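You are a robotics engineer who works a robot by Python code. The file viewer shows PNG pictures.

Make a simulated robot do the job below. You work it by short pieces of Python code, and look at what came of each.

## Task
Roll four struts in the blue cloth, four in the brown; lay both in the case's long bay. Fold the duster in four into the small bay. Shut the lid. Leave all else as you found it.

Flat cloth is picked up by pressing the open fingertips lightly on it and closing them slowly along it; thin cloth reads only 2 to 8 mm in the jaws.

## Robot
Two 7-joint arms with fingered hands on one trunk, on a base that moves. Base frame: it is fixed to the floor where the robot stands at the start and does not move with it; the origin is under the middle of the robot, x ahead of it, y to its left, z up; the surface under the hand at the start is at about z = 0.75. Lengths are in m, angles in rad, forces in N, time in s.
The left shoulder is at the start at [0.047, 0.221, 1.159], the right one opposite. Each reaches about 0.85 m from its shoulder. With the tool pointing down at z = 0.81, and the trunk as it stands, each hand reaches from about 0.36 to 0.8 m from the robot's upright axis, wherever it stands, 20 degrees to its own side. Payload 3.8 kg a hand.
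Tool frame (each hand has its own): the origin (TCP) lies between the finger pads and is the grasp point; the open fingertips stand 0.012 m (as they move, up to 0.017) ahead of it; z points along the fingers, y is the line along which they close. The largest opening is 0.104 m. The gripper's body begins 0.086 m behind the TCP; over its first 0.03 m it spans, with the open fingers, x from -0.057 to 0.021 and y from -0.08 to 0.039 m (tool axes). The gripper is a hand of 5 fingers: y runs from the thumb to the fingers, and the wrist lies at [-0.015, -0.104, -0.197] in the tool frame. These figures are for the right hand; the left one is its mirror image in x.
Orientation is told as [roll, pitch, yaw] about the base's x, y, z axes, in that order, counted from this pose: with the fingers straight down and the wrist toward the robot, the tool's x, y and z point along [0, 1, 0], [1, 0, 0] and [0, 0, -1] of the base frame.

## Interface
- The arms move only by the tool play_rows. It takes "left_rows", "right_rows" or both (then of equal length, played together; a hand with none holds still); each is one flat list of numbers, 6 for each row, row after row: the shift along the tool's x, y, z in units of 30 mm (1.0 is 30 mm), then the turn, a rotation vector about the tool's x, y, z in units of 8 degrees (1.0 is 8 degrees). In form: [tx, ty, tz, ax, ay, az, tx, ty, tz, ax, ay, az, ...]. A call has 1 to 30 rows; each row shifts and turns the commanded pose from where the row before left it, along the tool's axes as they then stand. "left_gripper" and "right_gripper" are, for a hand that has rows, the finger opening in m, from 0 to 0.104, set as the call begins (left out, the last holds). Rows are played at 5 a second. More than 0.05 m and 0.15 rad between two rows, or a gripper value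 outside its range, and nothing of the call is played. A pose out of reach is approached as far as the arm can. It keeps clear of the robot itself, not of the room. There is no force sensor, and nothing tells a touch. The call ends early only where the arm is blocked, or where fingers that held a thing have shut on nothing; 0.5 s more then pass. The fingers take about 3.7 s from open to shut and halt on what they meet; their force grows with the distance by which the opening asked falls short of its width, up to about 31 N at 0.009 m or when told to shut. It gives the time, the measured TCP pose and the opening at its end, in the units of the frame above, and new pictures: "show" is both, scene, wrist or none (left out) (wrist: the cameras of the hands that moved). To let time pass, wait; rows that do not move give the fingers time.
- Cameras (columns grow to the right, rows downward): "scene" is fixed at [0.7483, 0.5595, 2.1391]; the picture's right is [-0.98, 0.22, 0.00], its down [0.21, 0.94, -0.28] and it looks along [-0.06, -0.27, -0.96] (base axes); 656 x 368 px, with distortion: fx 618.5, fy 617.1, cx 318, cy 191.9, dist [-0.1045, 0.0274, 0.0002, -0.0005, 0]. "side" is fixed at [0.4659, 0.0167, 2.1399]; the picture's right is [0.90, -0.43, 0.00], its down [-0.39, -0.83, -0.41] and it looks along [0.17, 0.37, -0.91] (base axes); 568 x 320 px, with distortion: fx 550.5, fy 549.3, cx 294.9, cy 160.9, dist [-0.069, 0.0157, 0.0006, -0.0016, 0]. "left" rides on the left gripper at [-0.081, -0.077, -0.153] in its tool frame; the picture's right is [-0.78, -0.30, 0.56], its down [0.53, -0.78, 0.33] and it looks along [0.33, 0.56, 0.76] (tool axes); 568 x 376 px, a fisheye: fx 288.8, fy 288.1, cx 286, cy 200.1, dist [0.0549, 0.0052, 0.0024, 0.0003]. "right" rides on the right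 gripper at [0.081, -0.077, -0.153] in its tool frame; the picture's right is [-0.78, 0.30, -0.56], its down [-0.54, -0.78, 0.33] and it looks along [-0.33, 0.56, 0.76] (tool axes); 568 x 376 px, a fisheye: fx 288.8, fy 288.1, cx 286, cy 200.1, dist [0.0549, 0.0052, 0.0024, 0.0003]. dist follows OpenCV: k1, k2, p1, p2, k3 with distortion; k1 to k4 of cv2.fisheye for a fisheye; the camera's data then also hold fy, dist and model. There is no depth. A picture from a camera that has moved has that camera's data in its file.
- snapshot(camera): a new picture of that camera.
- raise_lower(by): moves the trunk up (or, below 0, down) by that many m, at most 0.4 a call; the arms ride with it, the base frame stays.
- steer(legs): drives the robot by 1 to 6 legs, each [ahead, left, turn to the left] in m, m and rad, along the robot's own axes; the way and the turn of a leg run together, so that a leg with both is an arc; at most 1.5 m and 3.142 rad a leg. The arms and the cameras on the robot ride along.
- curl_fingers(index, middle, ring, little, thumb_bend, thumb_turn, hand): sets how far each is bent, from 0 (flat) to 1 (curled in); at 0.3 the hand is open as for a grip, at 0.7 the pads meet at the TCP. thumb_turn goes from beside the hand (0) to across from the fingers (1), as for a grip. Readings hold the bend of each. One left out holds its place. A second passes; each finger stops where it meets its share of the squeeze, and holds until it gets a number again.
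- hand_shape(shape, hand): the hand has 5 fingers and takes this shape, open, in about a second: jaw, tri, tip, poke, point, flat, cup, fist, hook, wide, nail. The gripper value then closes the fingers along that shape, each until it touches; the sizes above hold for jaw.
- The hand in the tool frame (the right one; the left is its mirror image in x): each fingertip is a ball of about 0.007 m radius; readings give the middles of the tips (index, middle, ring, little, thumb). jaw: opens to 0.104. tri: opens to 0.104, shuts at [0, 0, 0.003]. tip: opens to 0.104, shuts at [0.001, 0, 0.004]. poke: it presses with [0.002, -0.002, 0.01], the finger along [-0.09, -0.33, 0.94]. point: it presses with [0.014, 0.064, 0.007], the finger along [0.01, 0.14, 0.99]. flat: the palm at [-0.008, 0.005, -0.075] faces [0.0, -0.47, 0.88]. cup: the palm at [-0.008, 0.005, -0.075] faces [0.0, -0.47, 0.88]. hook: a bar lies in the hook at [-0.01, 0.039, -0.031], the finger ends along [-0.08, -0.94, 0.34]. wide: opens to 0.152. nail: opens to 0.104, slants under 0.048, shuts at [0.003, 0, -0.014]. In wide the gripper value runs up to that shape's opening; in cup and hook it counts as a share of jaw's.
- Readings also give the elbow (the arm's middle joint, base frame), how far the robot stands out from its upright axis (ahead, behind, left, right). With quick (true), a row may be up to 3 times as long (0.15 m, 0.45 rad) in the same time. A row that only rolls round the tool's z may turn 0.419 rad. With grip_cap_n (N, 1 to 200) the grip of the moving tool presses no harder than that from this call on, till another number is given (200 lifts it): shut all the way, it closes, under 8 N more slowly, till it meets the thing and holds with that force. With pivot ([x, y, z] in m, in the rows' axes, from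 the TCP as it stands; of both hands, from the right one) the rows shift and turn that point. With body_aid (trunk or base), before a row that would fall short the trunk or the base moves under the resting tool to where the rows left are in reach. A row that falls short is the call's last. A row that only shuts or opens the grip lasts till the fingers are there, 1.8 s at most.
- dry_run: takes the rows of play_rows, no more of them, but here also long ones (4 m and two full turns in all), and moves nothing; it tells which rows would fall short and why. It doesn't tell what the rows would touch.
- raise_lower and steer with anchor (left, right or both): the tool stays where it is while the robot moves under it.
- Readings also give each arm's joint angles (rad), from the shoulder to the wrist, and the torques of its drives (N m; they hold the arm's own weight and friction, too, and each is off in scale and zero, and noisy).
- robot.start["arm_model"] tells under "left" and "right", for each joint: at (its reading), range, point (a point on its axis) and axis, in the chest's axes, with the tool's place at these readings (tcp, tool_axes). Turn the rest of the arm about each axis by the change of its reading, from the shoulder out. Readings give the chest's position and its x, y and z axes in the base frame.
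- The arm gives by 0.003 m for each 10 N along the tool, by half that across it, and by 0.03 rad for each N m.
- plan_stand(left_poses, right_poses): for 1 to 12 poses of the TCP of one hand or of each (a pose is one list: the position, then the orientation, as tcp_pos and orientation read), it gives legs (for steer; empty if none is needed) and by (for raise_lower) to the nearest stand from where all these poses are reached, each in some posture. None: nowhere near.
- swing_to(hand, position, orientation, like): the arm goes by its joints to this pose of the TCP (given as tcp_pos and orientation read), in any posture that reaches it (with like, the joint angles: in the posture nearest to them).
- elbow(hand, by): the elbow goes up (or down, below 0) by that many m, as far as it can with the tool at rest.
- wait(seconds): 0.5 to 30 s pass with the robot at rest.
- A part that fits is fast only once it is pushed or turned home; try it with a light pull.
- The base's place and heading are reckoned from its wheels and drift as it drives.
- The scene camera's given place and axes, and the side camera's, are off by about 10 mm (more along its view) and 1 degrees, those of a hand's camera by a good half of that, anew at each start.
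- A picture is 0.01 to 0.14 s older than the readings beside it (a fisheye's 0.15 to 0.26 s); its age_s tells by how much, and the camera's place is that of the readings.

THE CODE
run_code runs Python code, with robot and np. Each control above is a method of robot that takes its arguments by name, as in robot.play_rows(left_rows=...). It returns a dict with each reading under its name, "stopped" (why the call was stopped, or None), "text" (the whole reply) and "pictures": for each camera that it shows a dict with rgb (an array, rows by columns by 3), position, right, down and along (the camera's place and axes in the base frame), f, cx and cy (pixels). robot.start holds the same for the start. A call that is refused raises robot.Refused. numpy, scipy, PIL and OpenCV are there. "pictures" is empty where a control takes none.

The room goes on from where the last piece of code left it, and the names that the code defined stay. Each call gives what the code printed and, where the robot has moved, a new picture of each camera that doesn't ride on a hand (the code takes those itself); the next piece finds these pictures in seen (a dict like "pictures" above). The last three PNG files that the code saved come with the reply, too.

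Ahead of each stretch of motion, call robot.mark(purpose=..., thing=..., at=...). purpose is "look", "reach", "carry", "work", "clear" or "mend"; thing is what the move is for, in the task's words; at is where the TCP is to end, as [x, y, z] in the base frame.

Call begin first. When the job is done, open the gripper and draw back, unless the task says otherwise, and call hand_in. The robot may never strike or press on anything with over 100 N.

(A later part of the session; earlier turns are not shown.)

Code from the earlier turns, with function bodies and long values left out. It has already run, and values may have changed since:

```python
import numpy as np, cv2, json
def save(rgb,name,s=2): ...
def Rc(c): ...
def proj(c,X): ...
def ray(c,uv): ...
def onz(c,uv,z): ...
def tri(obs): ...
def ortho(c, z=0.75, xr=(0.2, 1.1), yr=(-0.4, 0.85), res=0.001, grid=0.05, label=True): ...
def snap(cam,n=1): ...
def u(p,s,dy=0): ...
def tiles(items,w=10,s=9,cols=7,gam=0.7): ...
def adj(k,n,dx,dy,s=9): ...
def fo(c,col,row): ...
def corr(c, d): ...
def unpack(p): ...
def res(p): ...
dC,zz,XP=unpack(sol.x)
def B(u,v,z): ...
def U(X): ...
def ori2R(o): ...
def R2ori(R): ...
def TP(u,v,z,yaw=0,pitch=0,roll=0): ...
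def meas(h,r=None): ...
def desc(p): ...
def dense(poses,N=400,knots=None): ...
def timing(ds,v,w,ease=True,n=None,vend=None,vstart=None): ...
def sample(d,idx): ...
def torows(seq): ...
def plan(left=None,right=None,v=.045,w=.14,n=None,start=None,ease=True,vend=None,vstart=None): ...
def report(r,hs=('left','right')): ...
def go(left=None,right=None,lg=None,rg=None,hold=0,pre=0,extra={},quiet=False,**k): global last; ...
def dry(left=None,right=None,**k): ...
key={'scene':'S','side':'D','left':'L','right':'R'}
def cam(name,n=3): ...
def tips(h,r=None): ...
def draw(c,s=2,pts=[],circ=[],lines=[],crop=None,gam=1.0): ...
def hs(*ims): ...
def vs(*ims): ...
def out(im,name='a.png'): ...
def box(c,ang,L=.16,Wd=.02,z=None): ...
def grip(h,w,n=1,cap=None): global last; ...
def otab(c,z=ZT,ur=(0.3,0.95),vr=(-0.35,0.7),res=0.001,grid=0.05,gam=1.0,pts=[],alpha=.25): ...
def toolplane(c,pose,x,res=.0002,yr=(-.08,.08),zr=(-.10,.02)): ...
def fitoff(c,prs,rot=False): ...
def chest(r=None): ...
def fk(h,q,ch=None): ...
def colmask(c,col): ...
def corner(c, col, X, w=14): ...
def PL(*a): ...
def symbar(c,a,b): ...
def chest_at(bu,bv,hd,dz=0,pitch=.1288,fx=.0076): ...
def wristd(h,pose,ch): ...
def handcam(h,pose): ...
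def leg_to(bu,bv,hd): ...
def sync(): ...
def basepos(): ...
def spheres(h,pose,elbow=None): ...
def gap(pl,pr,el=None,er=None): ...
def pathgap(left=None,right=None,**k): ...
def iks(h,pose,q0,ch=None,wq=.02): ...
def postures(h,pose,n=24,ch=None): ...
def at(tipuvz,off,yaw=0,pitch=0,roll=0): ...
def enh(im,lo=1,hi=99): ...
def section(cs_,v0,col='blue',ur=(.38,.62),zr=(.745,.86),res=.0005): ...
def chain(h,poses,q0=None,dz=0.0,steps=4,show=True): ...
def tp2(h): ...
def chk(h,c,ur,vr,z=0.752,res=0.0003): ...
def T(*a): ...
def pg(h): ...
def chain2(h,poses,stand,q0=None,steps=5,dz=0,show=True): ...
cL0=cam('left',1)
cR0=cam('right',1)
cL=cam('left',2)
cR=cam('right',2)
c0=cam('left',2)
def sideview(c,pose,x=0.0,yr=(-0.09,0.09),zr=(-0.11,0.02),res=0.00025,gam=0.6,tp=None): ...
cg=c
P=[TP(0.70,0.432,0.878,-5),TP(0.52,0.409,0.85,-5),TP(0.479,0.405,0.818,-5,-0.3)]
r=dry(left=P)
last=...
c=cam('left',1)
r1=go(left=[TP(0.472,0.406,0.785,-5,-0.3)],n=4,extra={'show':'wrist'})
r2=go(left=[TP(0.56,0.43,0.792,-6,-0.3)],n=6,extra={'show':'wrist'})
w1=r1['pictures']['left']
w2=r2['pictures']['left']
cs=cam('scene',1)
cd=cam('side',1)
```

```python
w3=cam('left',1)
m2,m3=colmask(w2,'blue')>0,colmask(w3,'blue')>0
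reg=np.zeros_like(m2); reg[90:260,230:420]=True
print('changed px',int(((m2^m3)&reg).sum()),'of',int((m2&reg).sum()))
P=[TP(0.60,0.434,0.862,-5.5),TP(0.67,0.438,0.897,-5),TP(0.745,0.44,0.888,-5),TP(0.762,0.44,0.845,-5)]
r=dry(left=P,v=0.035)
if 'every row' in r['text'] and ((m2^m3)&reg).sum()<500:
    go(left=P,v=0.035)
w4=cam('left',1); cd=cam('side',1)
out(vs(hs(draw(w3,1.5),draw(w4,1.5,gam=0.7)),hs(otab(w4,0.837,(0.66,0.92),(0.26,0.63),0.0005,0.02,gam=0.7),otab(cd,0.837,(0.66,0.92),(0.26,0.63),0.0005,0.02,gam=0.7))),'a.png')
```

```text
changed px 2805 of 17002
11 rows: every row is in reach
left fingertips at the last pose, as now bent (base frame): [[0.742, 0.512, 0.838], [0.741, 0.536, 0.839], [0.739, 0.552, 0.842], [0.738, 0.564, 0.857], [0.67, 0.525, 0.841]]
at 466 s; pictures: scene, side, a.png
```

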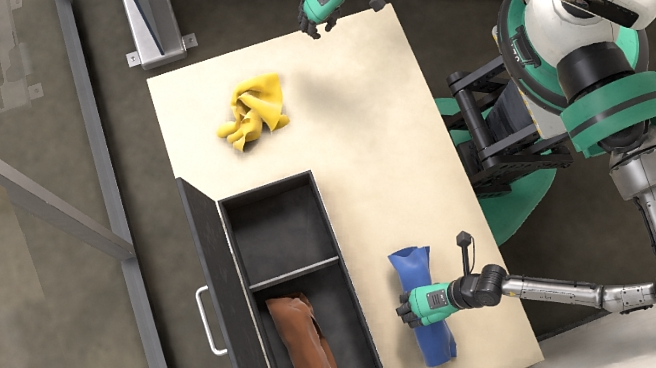

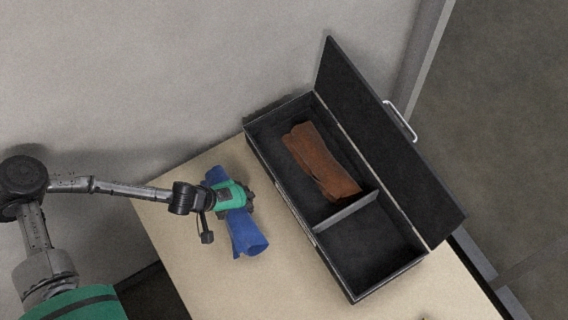

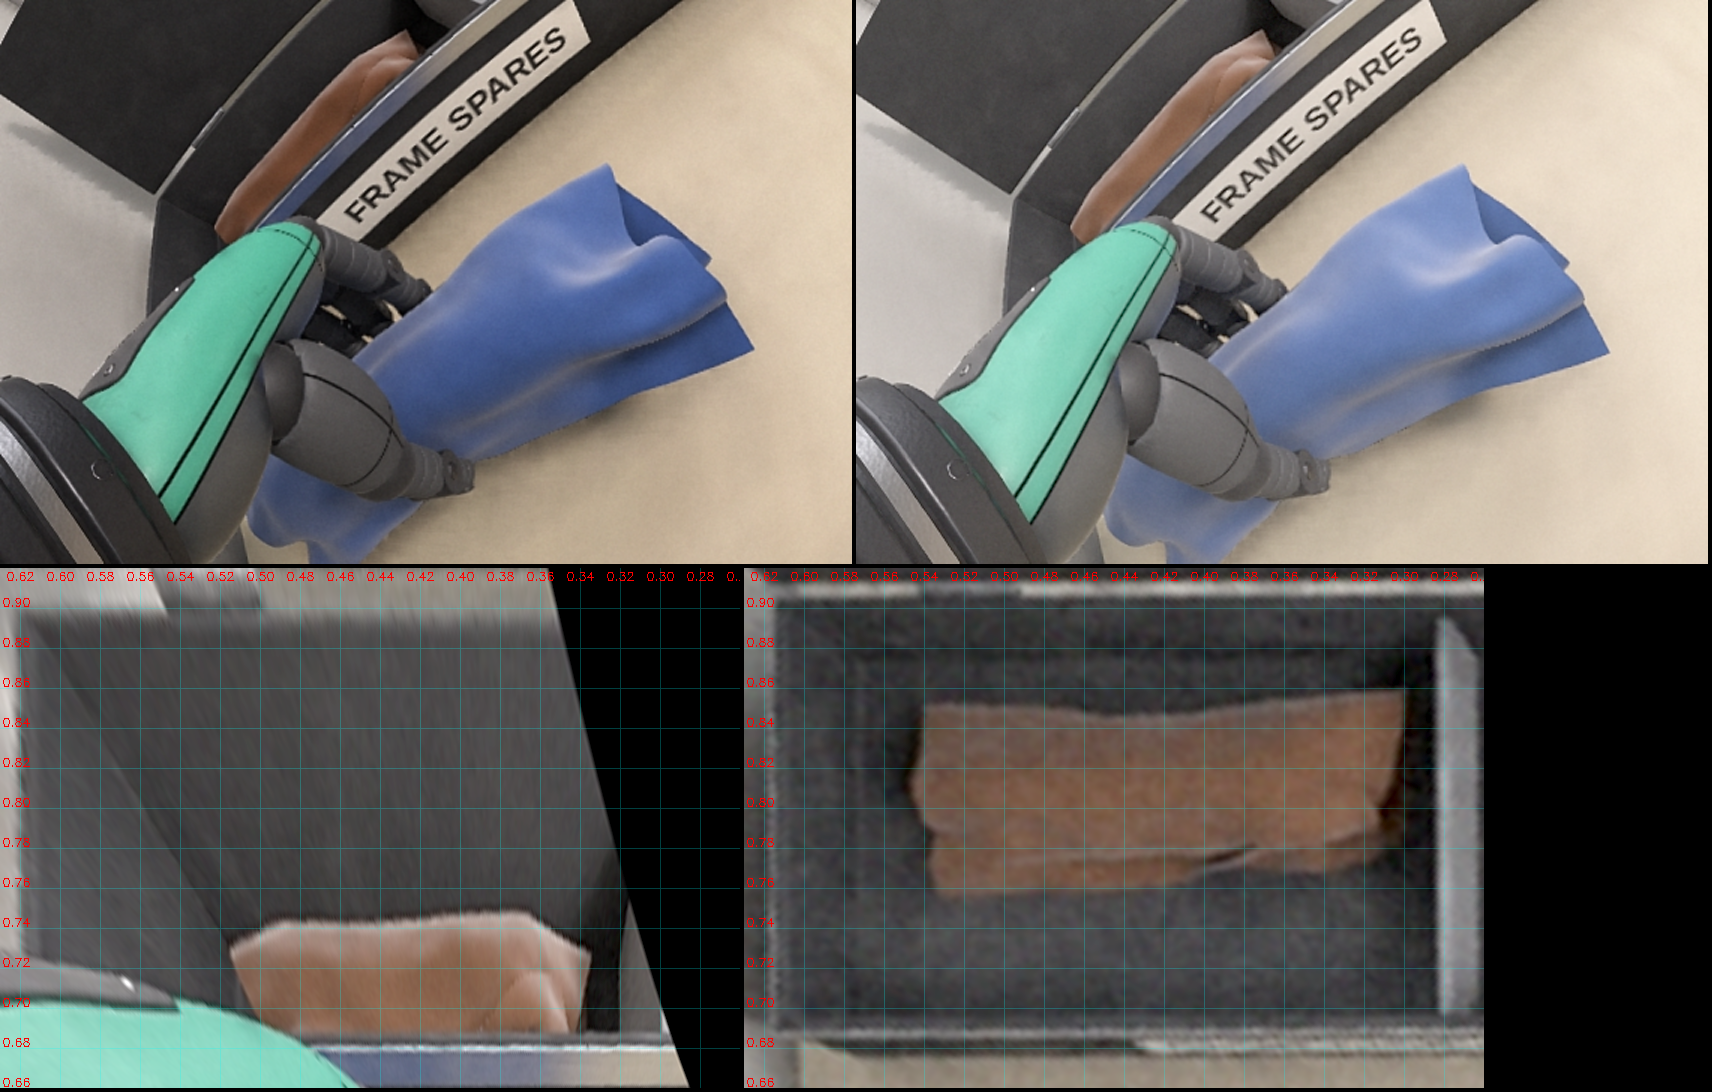

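```python
s=robot.snapshot(camera='left'); print({k:v for k,v in s.items() if k in('time_s','left_fingertips','left_bend','left_gripper_width')}, list(s.keys()))
w6=cam('left',1); m6=colmask(w6,'blue')>0
print('changed px',int(((m6^m3)&reg).sum()))
cs=cam('scene',2); cd=cam('side',2)
out(vs(hs(draw(w2,1.5),draw(w6,1.5)),hs(otab(cs,0.79,(0.46,0.72),(0.26,0.6),0.0005,0.02),otab(cd,0.79,(0.46,0.72),(0.26,0.6),0.0005,0.02))),'a.png')
```

```text
{} ['stopped', 'text', 'taken', 'pictures']
changed px 846
at 467 s; pictures: a.png
```

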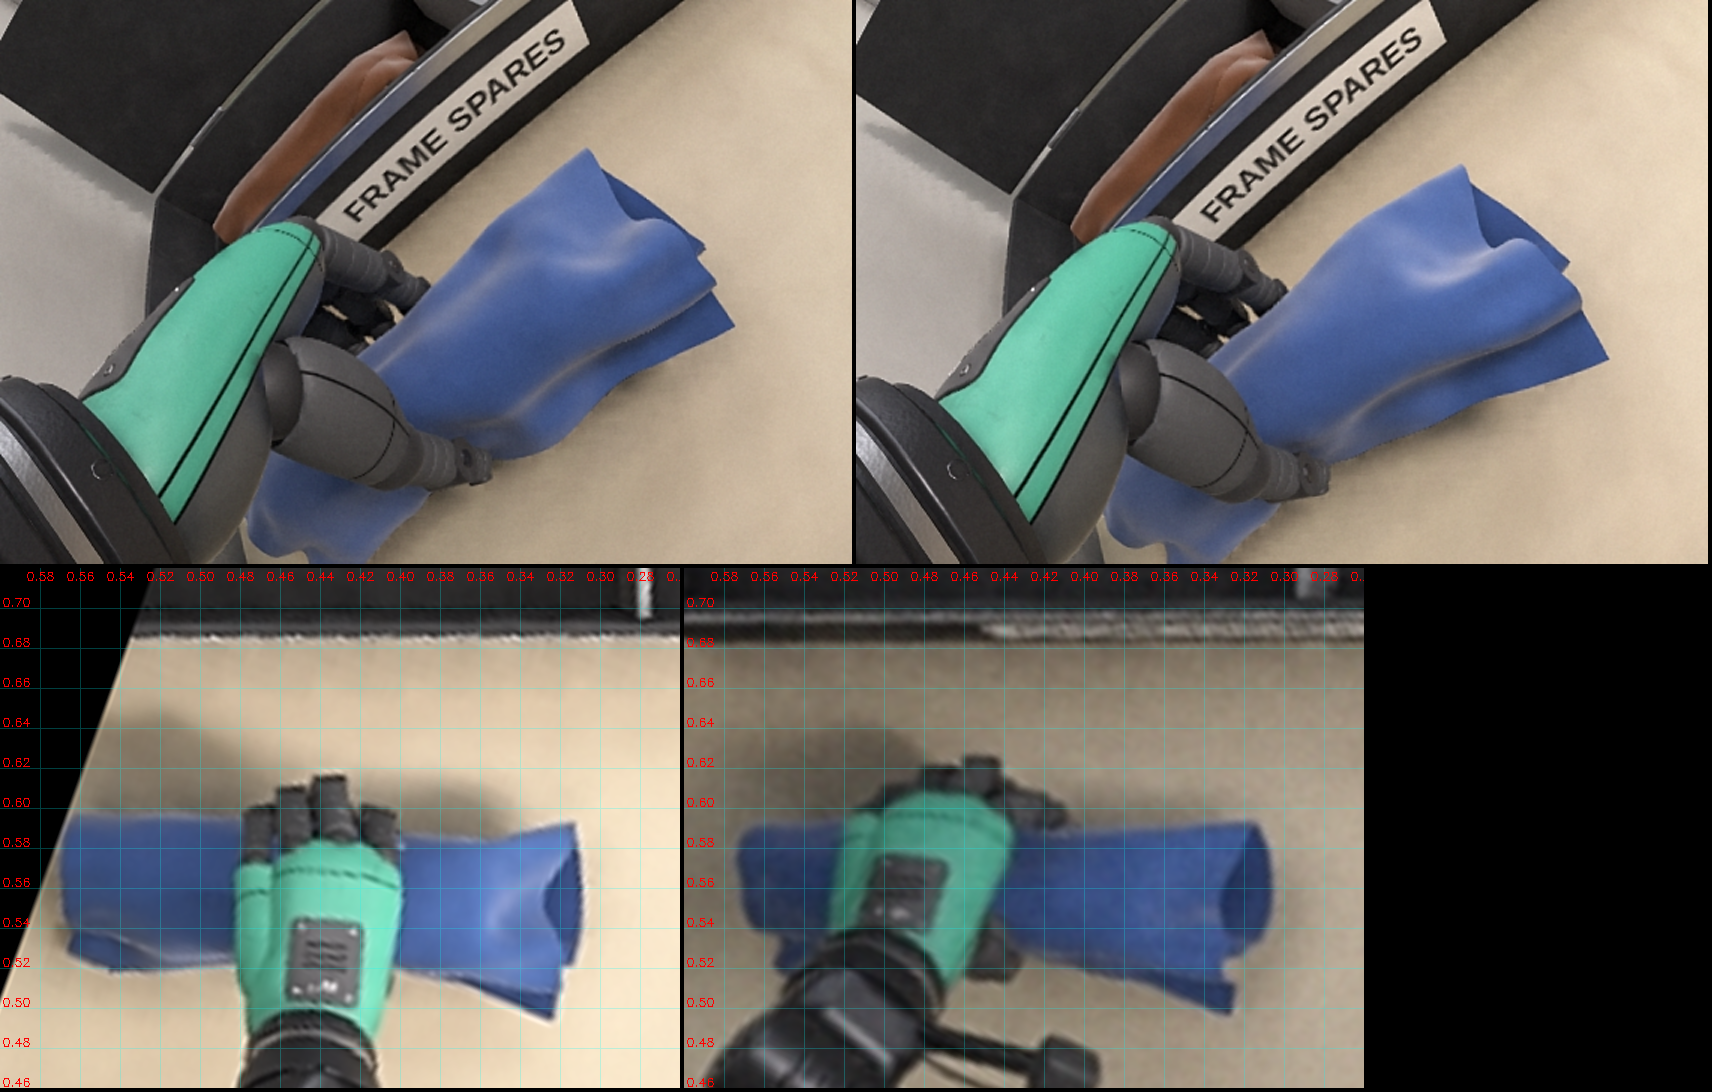

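```python
P=[TP(0.60,0.434,0.862,-4.5),TP(0.67,0.438,0.897,-3.5),TP(0.745,0.44,0.888,-3),TP(0.764,0.44,0.84,-3)]
r=go(left=P,v=0.038,extra={'show':'wrist'}); print(last['left_fingertips'])
w4=corr(r['pictures']['left'],dC[key['left']]); cd=cam('side',1)
out(vs(hs(draw(w4,1.5,gam=0.7),draw(cd,3,crop=(220,60,480,250),gam=0.7)),hs(otab(w4,0.837,(0.66,0.92),(0.26,0.63),0.0005,0.02,gam=0.7),otab(cd,0.837,(0.66,0.92),(0.26,0.63),0.0005,0.02,gam=0.7))),'a.png')
```

```text
rows 10 t=469.8 stopped=None
  left uvz [0.7644 0.4409 0.8394] yaw -2.9 pitch -0.2 roll -0.1 | err(mm) [ 0.4  0.9 -0.6] w 0.0585 elbow [0.343 0.522 1.1  ] q [1.312, 1.049, -1.372, 1.333, 1.222, -0.764, 0.326]
[[-0.0087, 0.0317, 0.007], [0.0143, 0.0312, 0.0061], [0.0316, 0.0291, 0.0028], [0.0441, 0.0293, -0.0117], [0.0071, -0.0395, 0.0036]]
at 470 s; pictures: scene, side, a.png
```

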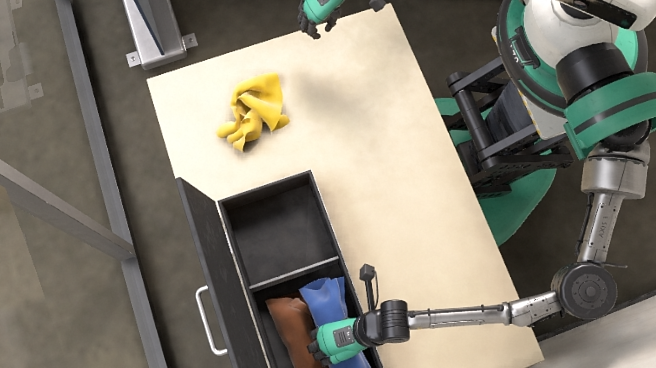

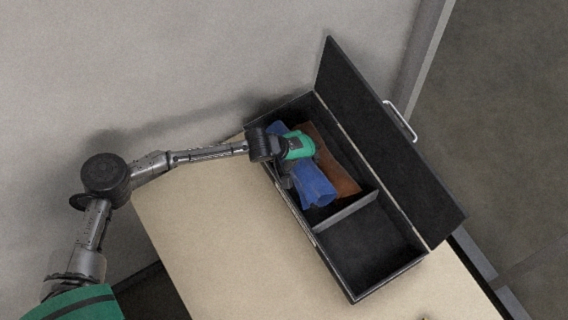

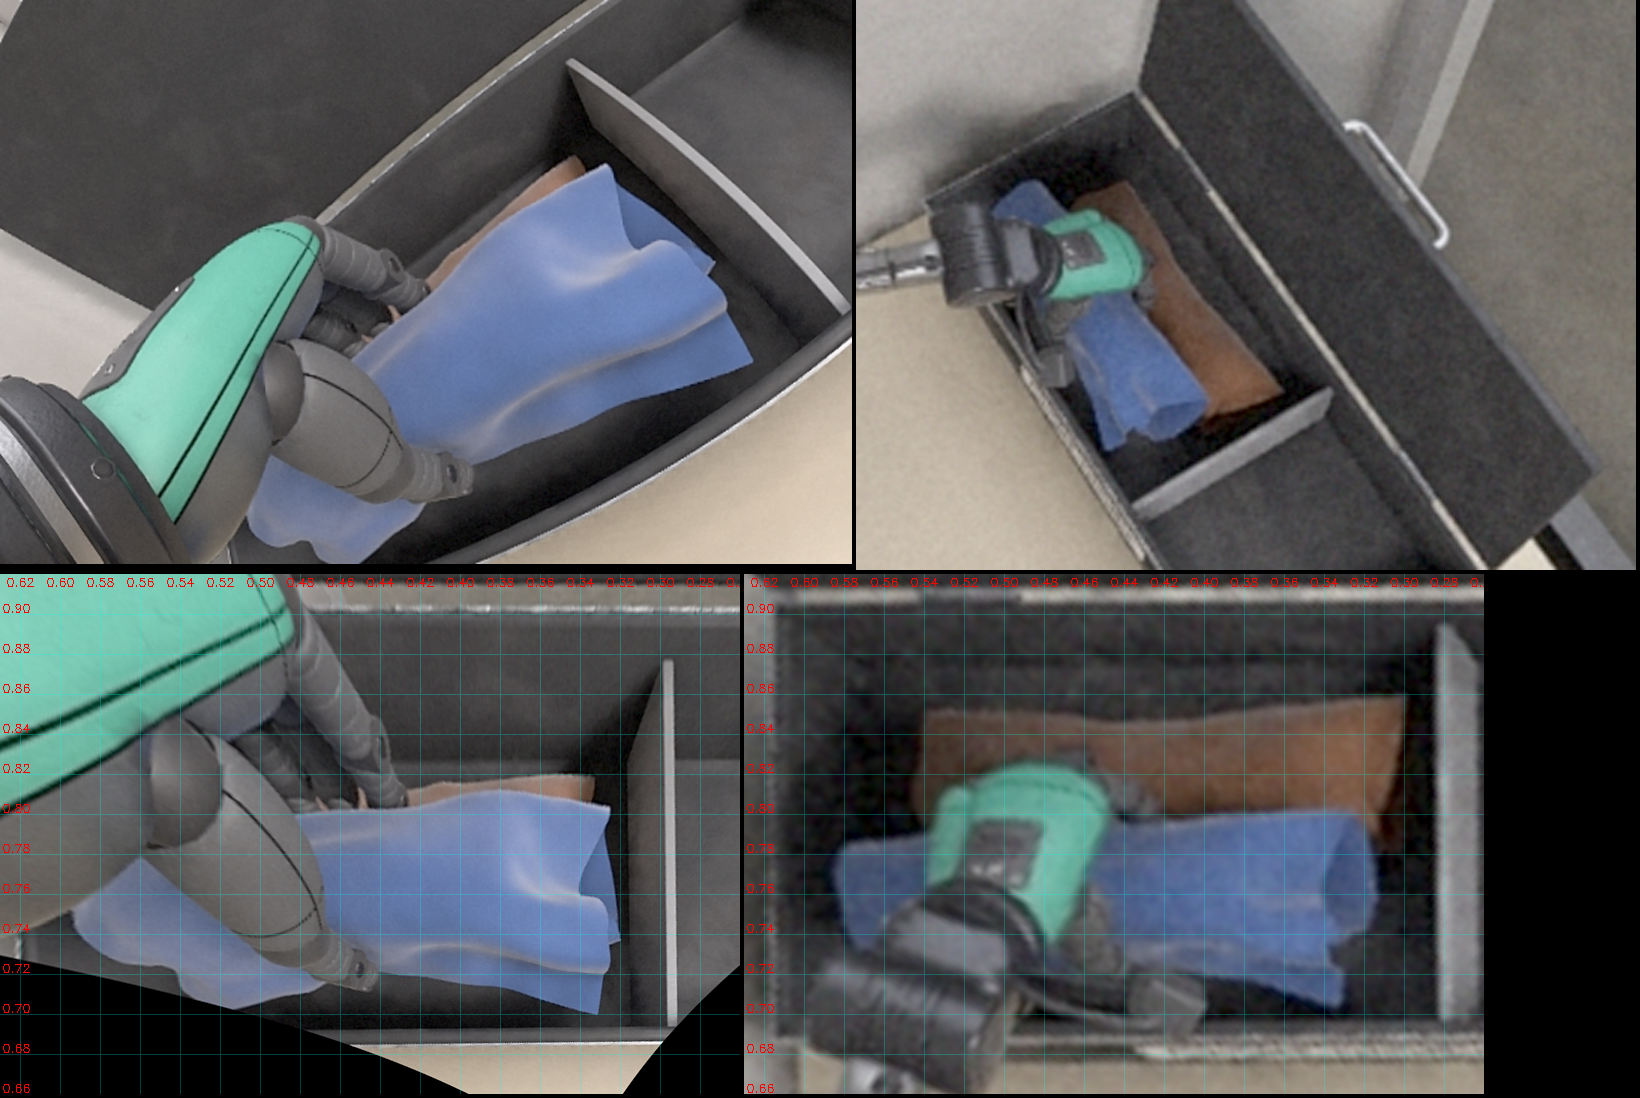

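```python
r=go(left=[TP(0.758,0.44,0.805,-3),TP(0.755,0.44,0.770,-3,-0.3)],n=6,extra={'show':'wrist'}); print(last['left_fingertips'])
w4=corr(r['pictures']['left'],dC[key['left']]); cd=cam('side',1)
out(hs(draw(w4,1.5,gam=0.7),draw(cd,3,crop=(220,60,480,250),gam=0.7)),'a.png')
```

```text
rows 6 t=471.4 stopped=None
  left uvz [0.7556 0.4414 0.773 ] yaw -2.9 pitch -0.3 roll 0.2 | err(mm) [0.6 1.4 3. ] w 0.057 elbow [0.344 0.514 1.076] q [1.197, 1.0, -1.389, 1.26, 1.164, -0.632, 0.349]
[[-0.0087, 0.0317, 0.007], [0.0142, 0.0306, 0.0062], [0.0322, 0.0282, 0.0028], [0.0441, 0.0293, -0.0117], [-0.001, -0.0404, 0.0055]]
at 471 s; pictures: scene, side, a.png
```

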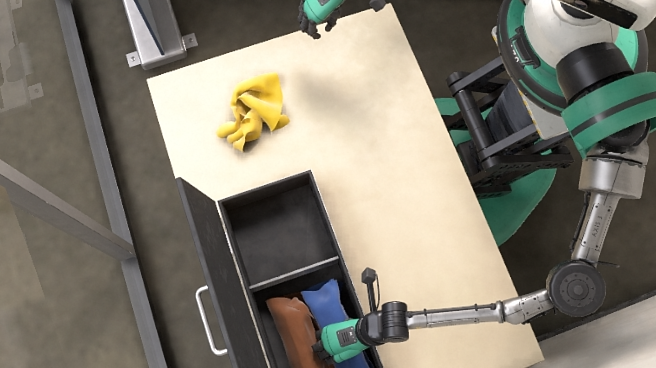

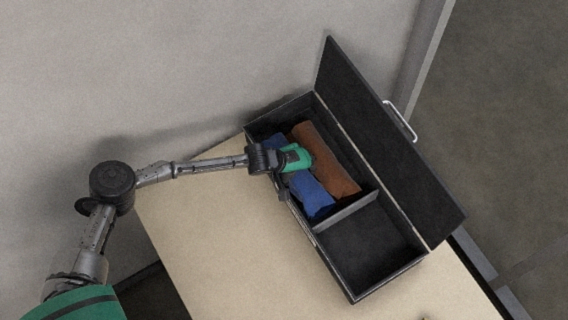

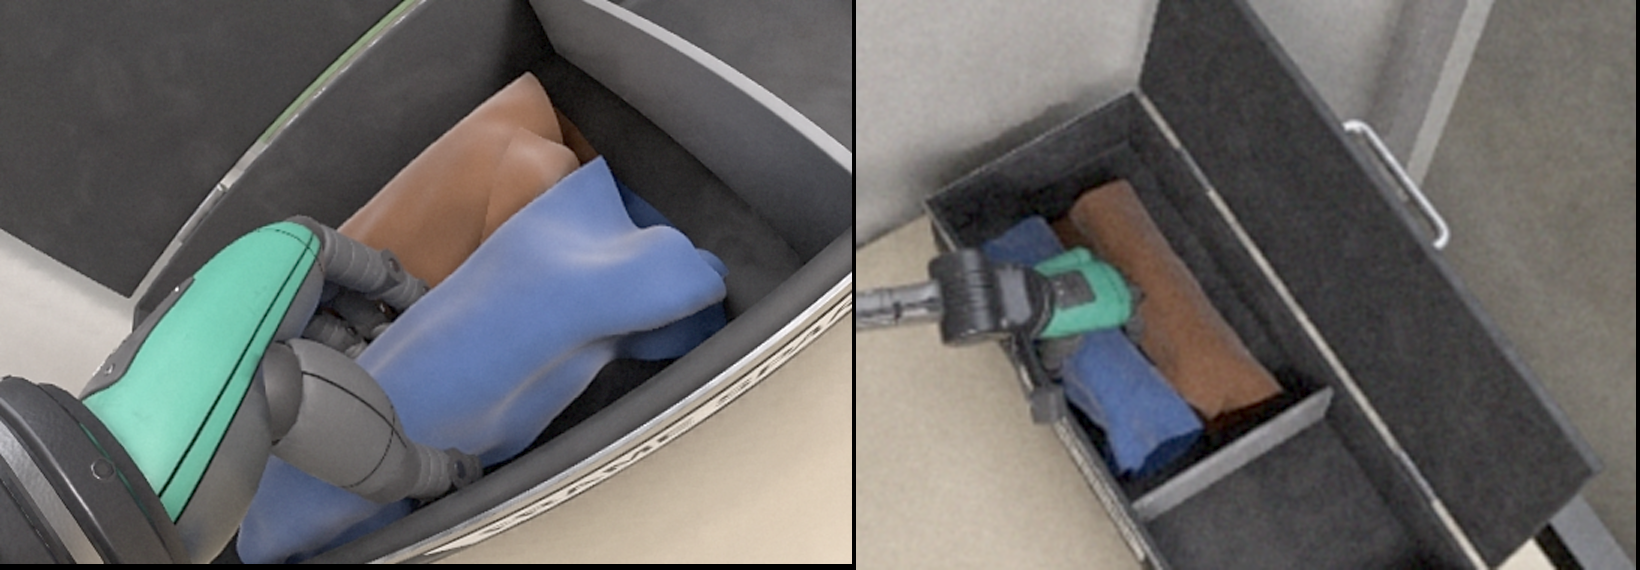

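```python
robot.mark(purpose='clear',thing='blue roll',at=[float(x) for x in B(0.755,0.44,0.87)])
go(left=[TP(0.7535,0.44,0.776,-3)],lg=0.078,n=4)
print(last['left_fingertips'])
go(left=[TP(0.755,0.44,0.825,-3),TP(0.752,0.435,0.872,-3)],n=6)
w5=cam('left',2); cd=cam('side',3); cs=cam('scene',4)
out(hs(draw(w5,1.5,gam=0.7),draw(cd,3,crop=(220,60,480,250),gam=0.7)),'a.png')
cr=cam('right',4)
out(hs(draw(cr,1.5),otab(cs,0.765,(0.62,0.92),(-0.29,0.02),0.0005,0.02,gam=1.5)),'b.png')
```

```text
rows 4 t=472.9 stopped=None
  left uvz [0.7544 0.4402 0.7752] yaw -3.0 pitch -0.2 roll 0.0 | err(mm) [ 0.9  0.2 -0.8] w 0.0804 elbow [0.342 0.516 1.077] q [1.199, 1.011, -1.386, 1.276, 1.164, -0.635, 0.354]
[[-0.0059, 0.0458, 0.0039], [0.0093, 0.0505, 0.0027], [0.0276, 0.0469, -0.0002], [0.0429, 0.0456, -0.0134], [-0.0002, -0.0456, 0.0027]]
rows 6 t=474.5 stopped=None
  left uvz [0.7529 0.4359 0.8717] yaw -2.9 pitch -0.2 roll 0.0 | err(mm) [ 0.9  0.9 -0.3] w 0.0759 elbow [0.331 0.531 1.11 ] q [1.335, 1.107, -1.339, 1.438, 1.203, -0.838, 0.368]
at 476 s; pictures: scene, side, a.png, b.png
```

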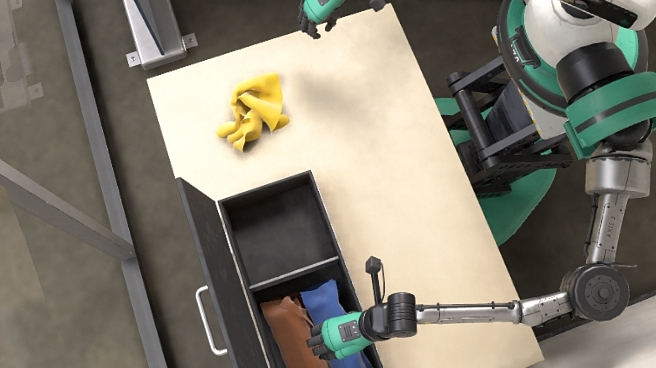

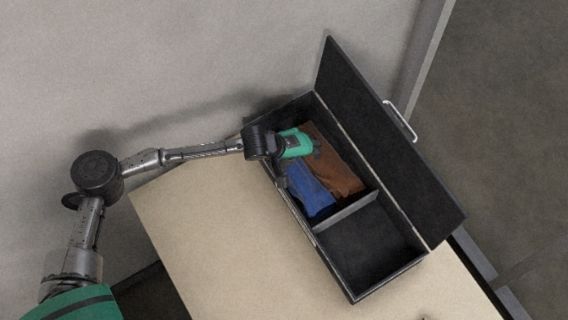

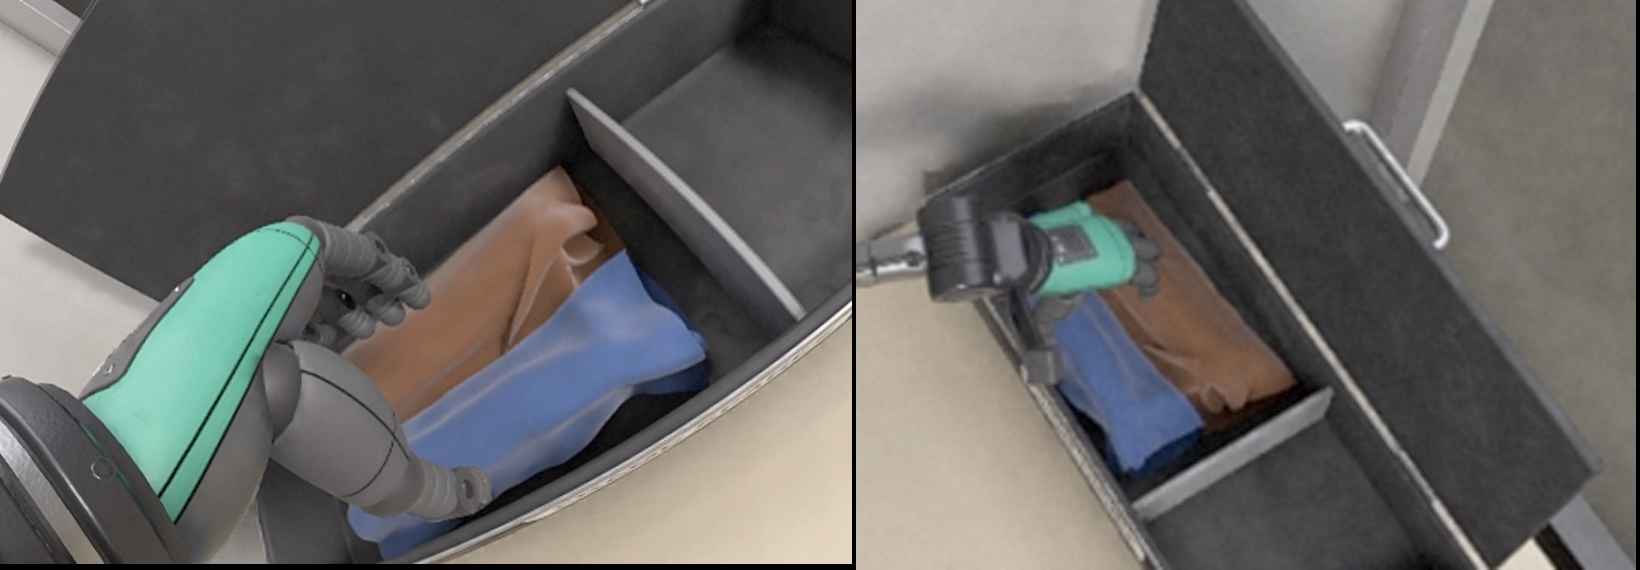

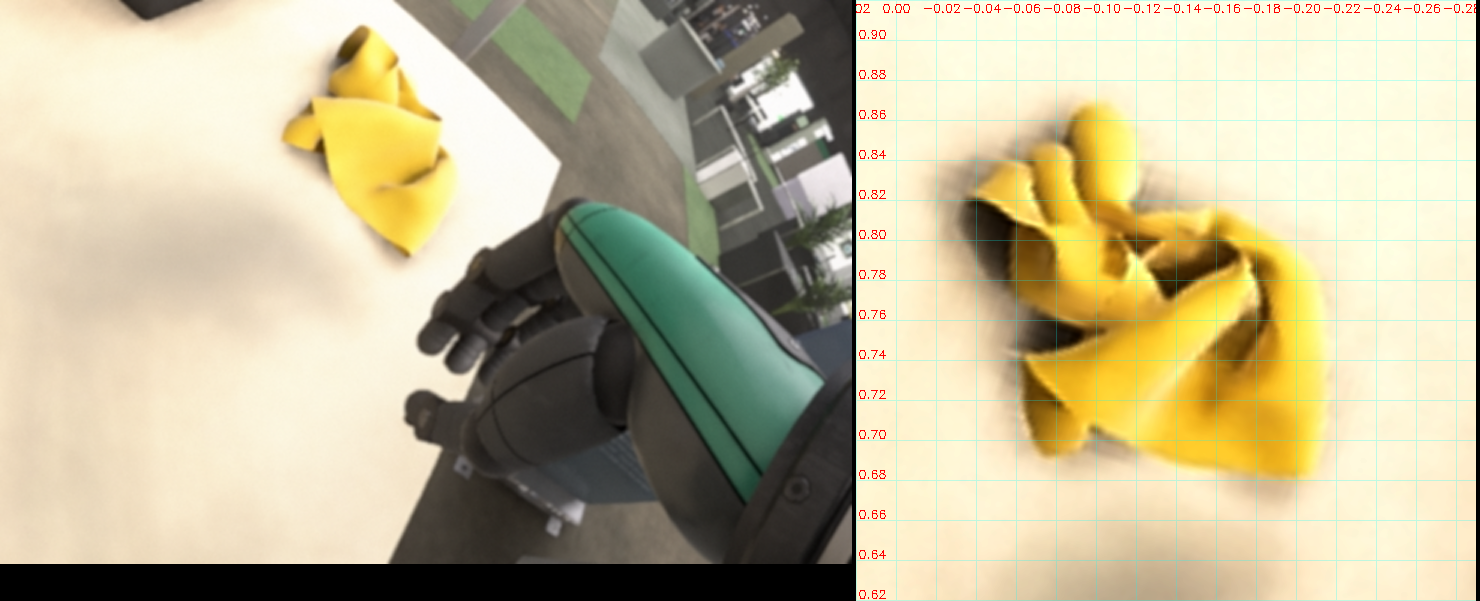

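```python
def ybox(c,pad=14):
    m=(colmask(c,'yellow')>0).astype(np.uint8); n,l,st,_=cv2.connectedComponentsWithStats(cv2.dilate(m,np.ones((5,5),np.uint8)))
    k=1+np.argmax(st[1:,4]); x,y,w,h=st[k,:4]; H,W=m.shape
    return (max(0,x-pad),max(0,y-pad),min(W,x+w+pad),min(H,y+h+pad))
def yzoom(c,size=520,gam=1.6):
    b=ybox(c); s=size/max(b[2]-b[0],b[3]-b[1]); print(c.get('name'),np.round(U(c['position']),3),b,round(s,2))
    return draw(c,s,crop=b,gam=gam)
cs=cam('scene',10); cr=cam('right',8)
out(vs(hs(yzoom(cs),yzoom(cr),yzoom(c0)),hs(yzoom(cL),yzoom(cL0),yzoom(cR0))),'a.png')
out(hs(yzoom(cg,700),yzoom(cR,700)),'b.png')
```

```text
scene [0.804 0.481 2.146] (np.int32(201), np.int32(57), np.int32(306), np.int32(167)) 4.73
right [ 0.471 -0.159  1.006] (np.int32(172), np.int32(2), np.int32(315), np.int32(187)) 2.81
left [ 0.415 -0.207  0.918] (np.int32(129), np.int32(15), np.int32(300), np.int32(153)) 3.04
left [ 0.315 -0.017  1.001] (np.int32(208), 0, np.int32(362), np.int32(88)) 3.38
left [ 0.439 -0.083  0.958] (np.int32(173), np.int32(14), np.int32(364), np.int32(150)) 2.72
right [ 0.442 -0.172  0.947] (np.int32(231), 0, np.int32(370), np.int32(165)) 3.15
left [ 0.397 -0.196  0.918] (np.int32(146), 0, np.int32(315), np.int32(129)) 4.14
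right [ 0.325 -0.159  0.991] (np.int32(252), 0, np.int32(361), np.int32(129)) 5.43
at 479 s; pictures: a.png, b.png
```

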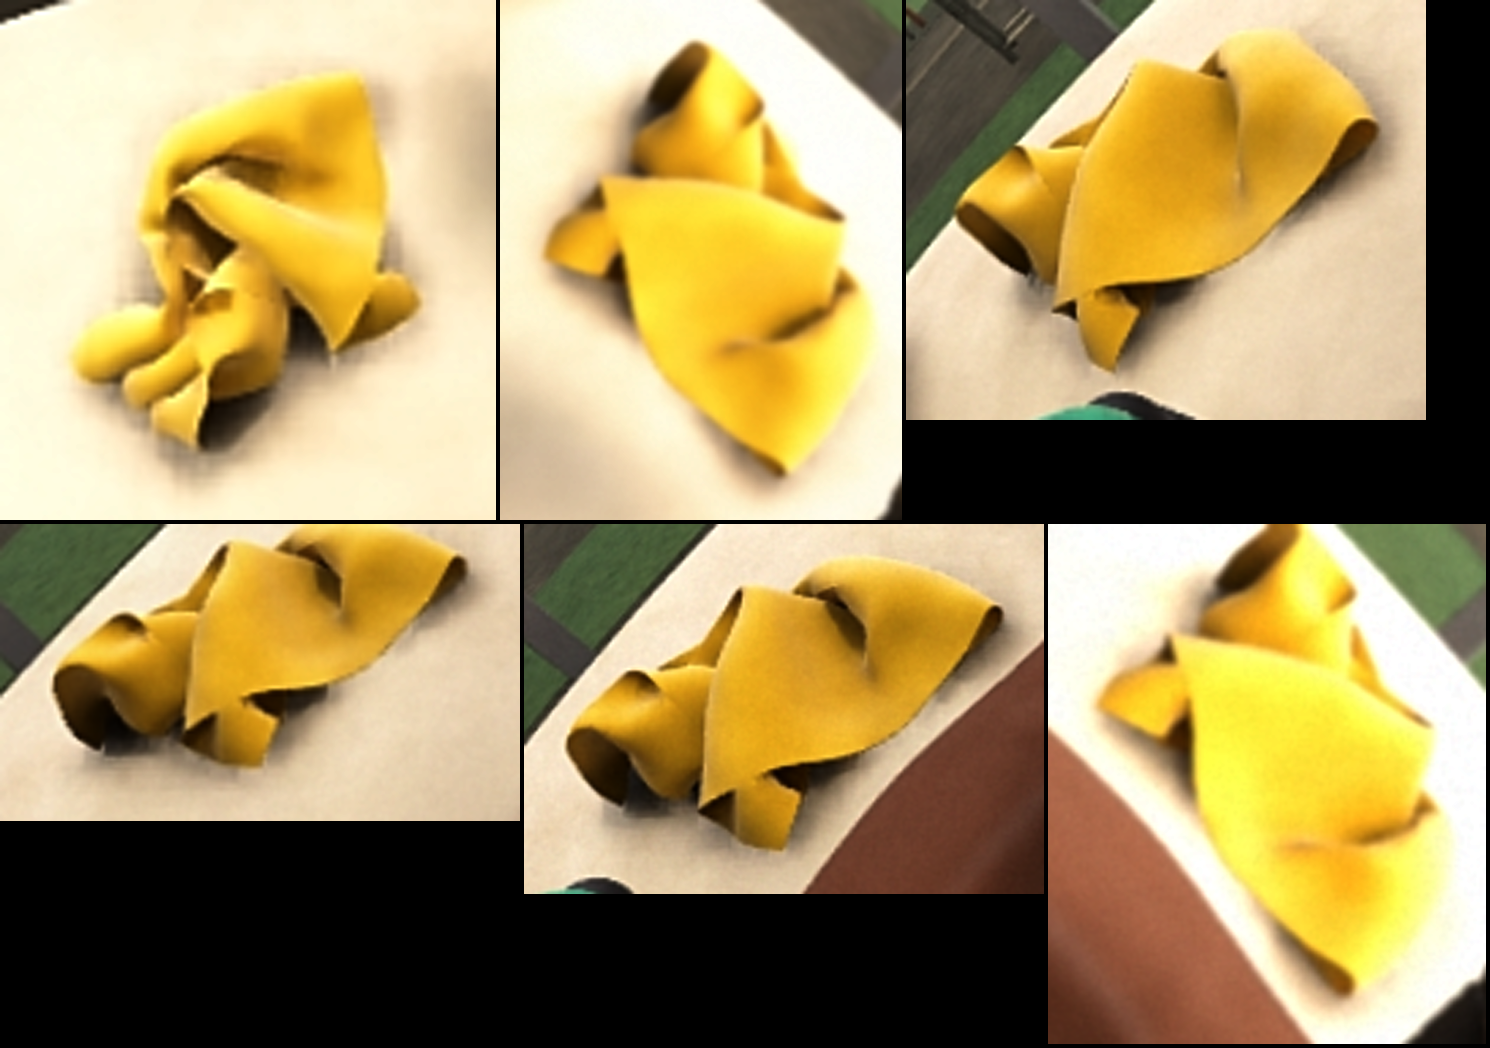

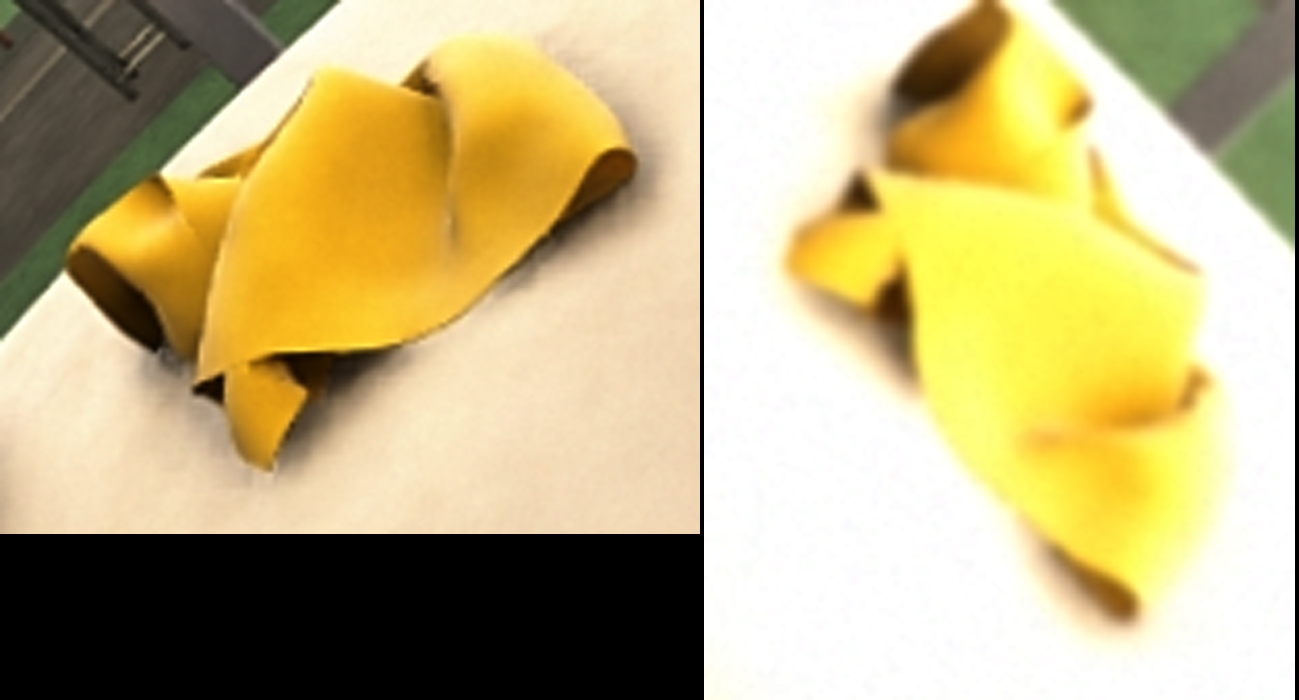

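```python
def T3(name,obs):
    X,res=tri(obs); print(name,U(X).round(4),np.round(res,1)); return X
XA=T3('A',[(cs,(272.0,130.8)),(c0,(177.7,116.6)),(cL0,(237.3,118.4)),(cr,(208.7,65.3)),(cg,(192.9,93.2))])
XP=T3('P',[(cs,(238.6,97.6)),(c0,(205.3,35.1)),(cL0,(253.1,37.5)),(cr,(294.1,80.3))])
XF=T3('F',[(cs,(277.1,73.1)),(c0,(284.3,57.1)),(cr,(274.1,171))])
XB=T3('B',[(cs,(289.6,120.4)),(c0,(197.4,137.4)),(cL0,(267.9,133.9)),(cr,(188.4,92))])
XB2=T3('B2',[(c0,(205.6,117)),(cL0,(274.8,111.8)),(cr,(209,99.9))])
# edges: scene polylines against hand-camera polylines
def edge3(ca,pa,cb,pb):
    pb=np.array(pb,float); t=np.linspace(0,len(pb)-1,200); PB=np.stack([np.interp(t,range(len(pb)),pb[:,i]) for i in(0,1)],1)
    o=[]
    for p in pa:
        zs=np.linspace(0.75,0.84,181); X=np.array([onz(ca,p,z) for z in zs]); q=proj(cb,X)
        d=np.linalg.norm(q[:,None]-PB[None],axis=2).min(1); k=d.argmin(); o.append(X[k]); print(np.round(U(X[k]),3),'d %.1f'%d[k])
    return o
sc=lambda pts:[(201+x/4.73,57+y/4.73) for x,y in pts]
gg=lambda pts:[(146+x/4.14,y/4.14) for x,y in pts]
print('far edge'); E1=edge3(cs,sc([(325,330),(300,300),(275,272),(245,243),(210,215),(182,195)]),cg,gg([(196,384),(205,320),(218,250),(240,185),(275,130),(316,72)]))
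print('near edge'); E2=edge3(cs,sc([(352,325),(370,290),(382,250),(386,205),(378,150),(368,100)]),cg,gg([(196,384),(260,357),(340,351),(410,342),(460,315),(520,258),(570,200),(600,155)]))
```

```text
A [ 0.7392 -0.0632  0.766 ] [[ 0.1 -0.3]
 [ 0.4  0.8]
 [-1.   0.2]
 [ 2.6  0.2]
 [-0.2  1.5]]
P [ 0.7898 -0.1546  0.7976] [[ 0.5  0.9]
 [-1.4  1.3]
 [-0.8 -0.1]
 [ 3.   2.7]]
F [ 0.6821 -0.2071  0.7598] [[-0.7 -0. ]
 [-3.6  0.7]
 [-0.1  3.6]]
B [ 0.6902 -0.0754  0.755 ] [[ 0.7  1.1]
 [-1.9  0.2]
 [-0.8 -1.3]
 [ 1.7  3.3]]
B2 [ 0.7008 -0.0975  0.7586] [[-1.1  1.3]
 [-1.   0.4]
 [ 1.8  1.8]]
far edge
[ 0.742 -0.072  0.772] d 0.2
[ 0.749 -0.088  0.781] d 0.2
[ 0.757 -0.103  0.789] d 0.1
[ 0.767 -0.12   0.796] d 0.1
[ 0.779 -0.14   0.797] d 0.2
[ 0.789 -0.155  0.797] d 0.2
near edge
[ 0.728 -0.07   0.772] d 0.1
[ 0.714 -0.084  0.774] d 0.2
[ 0.701 -0.105  0.77 ] d 0.1
[ 0.69  -0.135  0.753] d 0.1
[ 0.684 -0.165  0.755] d 0.3
[ 0.681 -0.191  0.761] d 0.3
at 479 s; pictures: none, as the robot has not moved
```

```python
P=[TP(0.70,0.30,0.89,-8),TP(0.665,0.05,0.865,-15),TP(0.672,-0.055,0.815,-20)]
r=dry(left=P); print(pathgap(left=P))
if 'every row' in r['text']:
    robot.mark(purpose='reach',thing='duster',at=[float(x) for x in B(0.695,-0.078,0.76)])
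    go(left=P,lg=0.03,extra={'grip_cap_n':20})
cB=cam('left',6); cd=cam('side',4)
out(hs(draw(cB,1.5),yzoom(cB,800,1.2)),'a.png')
out(hs(otab(cB,0.76,(0.65,0.88),(-0.23,0.0),0.0003,0.01,gam=1.2,alpha=.15),otab(cd,0.78,(0.67,0.92),(0.26,0.63),0.0005,0.02,gam=0.7)),'b.png')
```

```text
15 rows: every row is in reach
left fingertips at the last pose, as now bent (base frame): [[0.717, 0.002, 0.811], [0.721, 0.018, 0.811], [0.726, 0.034, 0.815], [0.729, 0.048, 0.829], [0.628, 0.03, 0.812]]
((0.072, (12, 12)), 15)
rows 15 t=484.2 stopped=None
  left uvz [ 0.672  -0.0551  0.815 ] yaw -20.1 pitch -0.1 roll 0.0 | err(mm) [-0.  -0.1  0. ] w 0.0309 elbow [0.454 0.297 1.051] q [1.318, 0.148, -1.538, 1.403, 0.644, -1.119, 1.068]
left [ 0.571 -0.103  0.971] (np.int32(207), np.int32(64), np.int32(448), np.int32(249)) 3.32
at 485 s; pictures: scene, side, a.png, b.png
```

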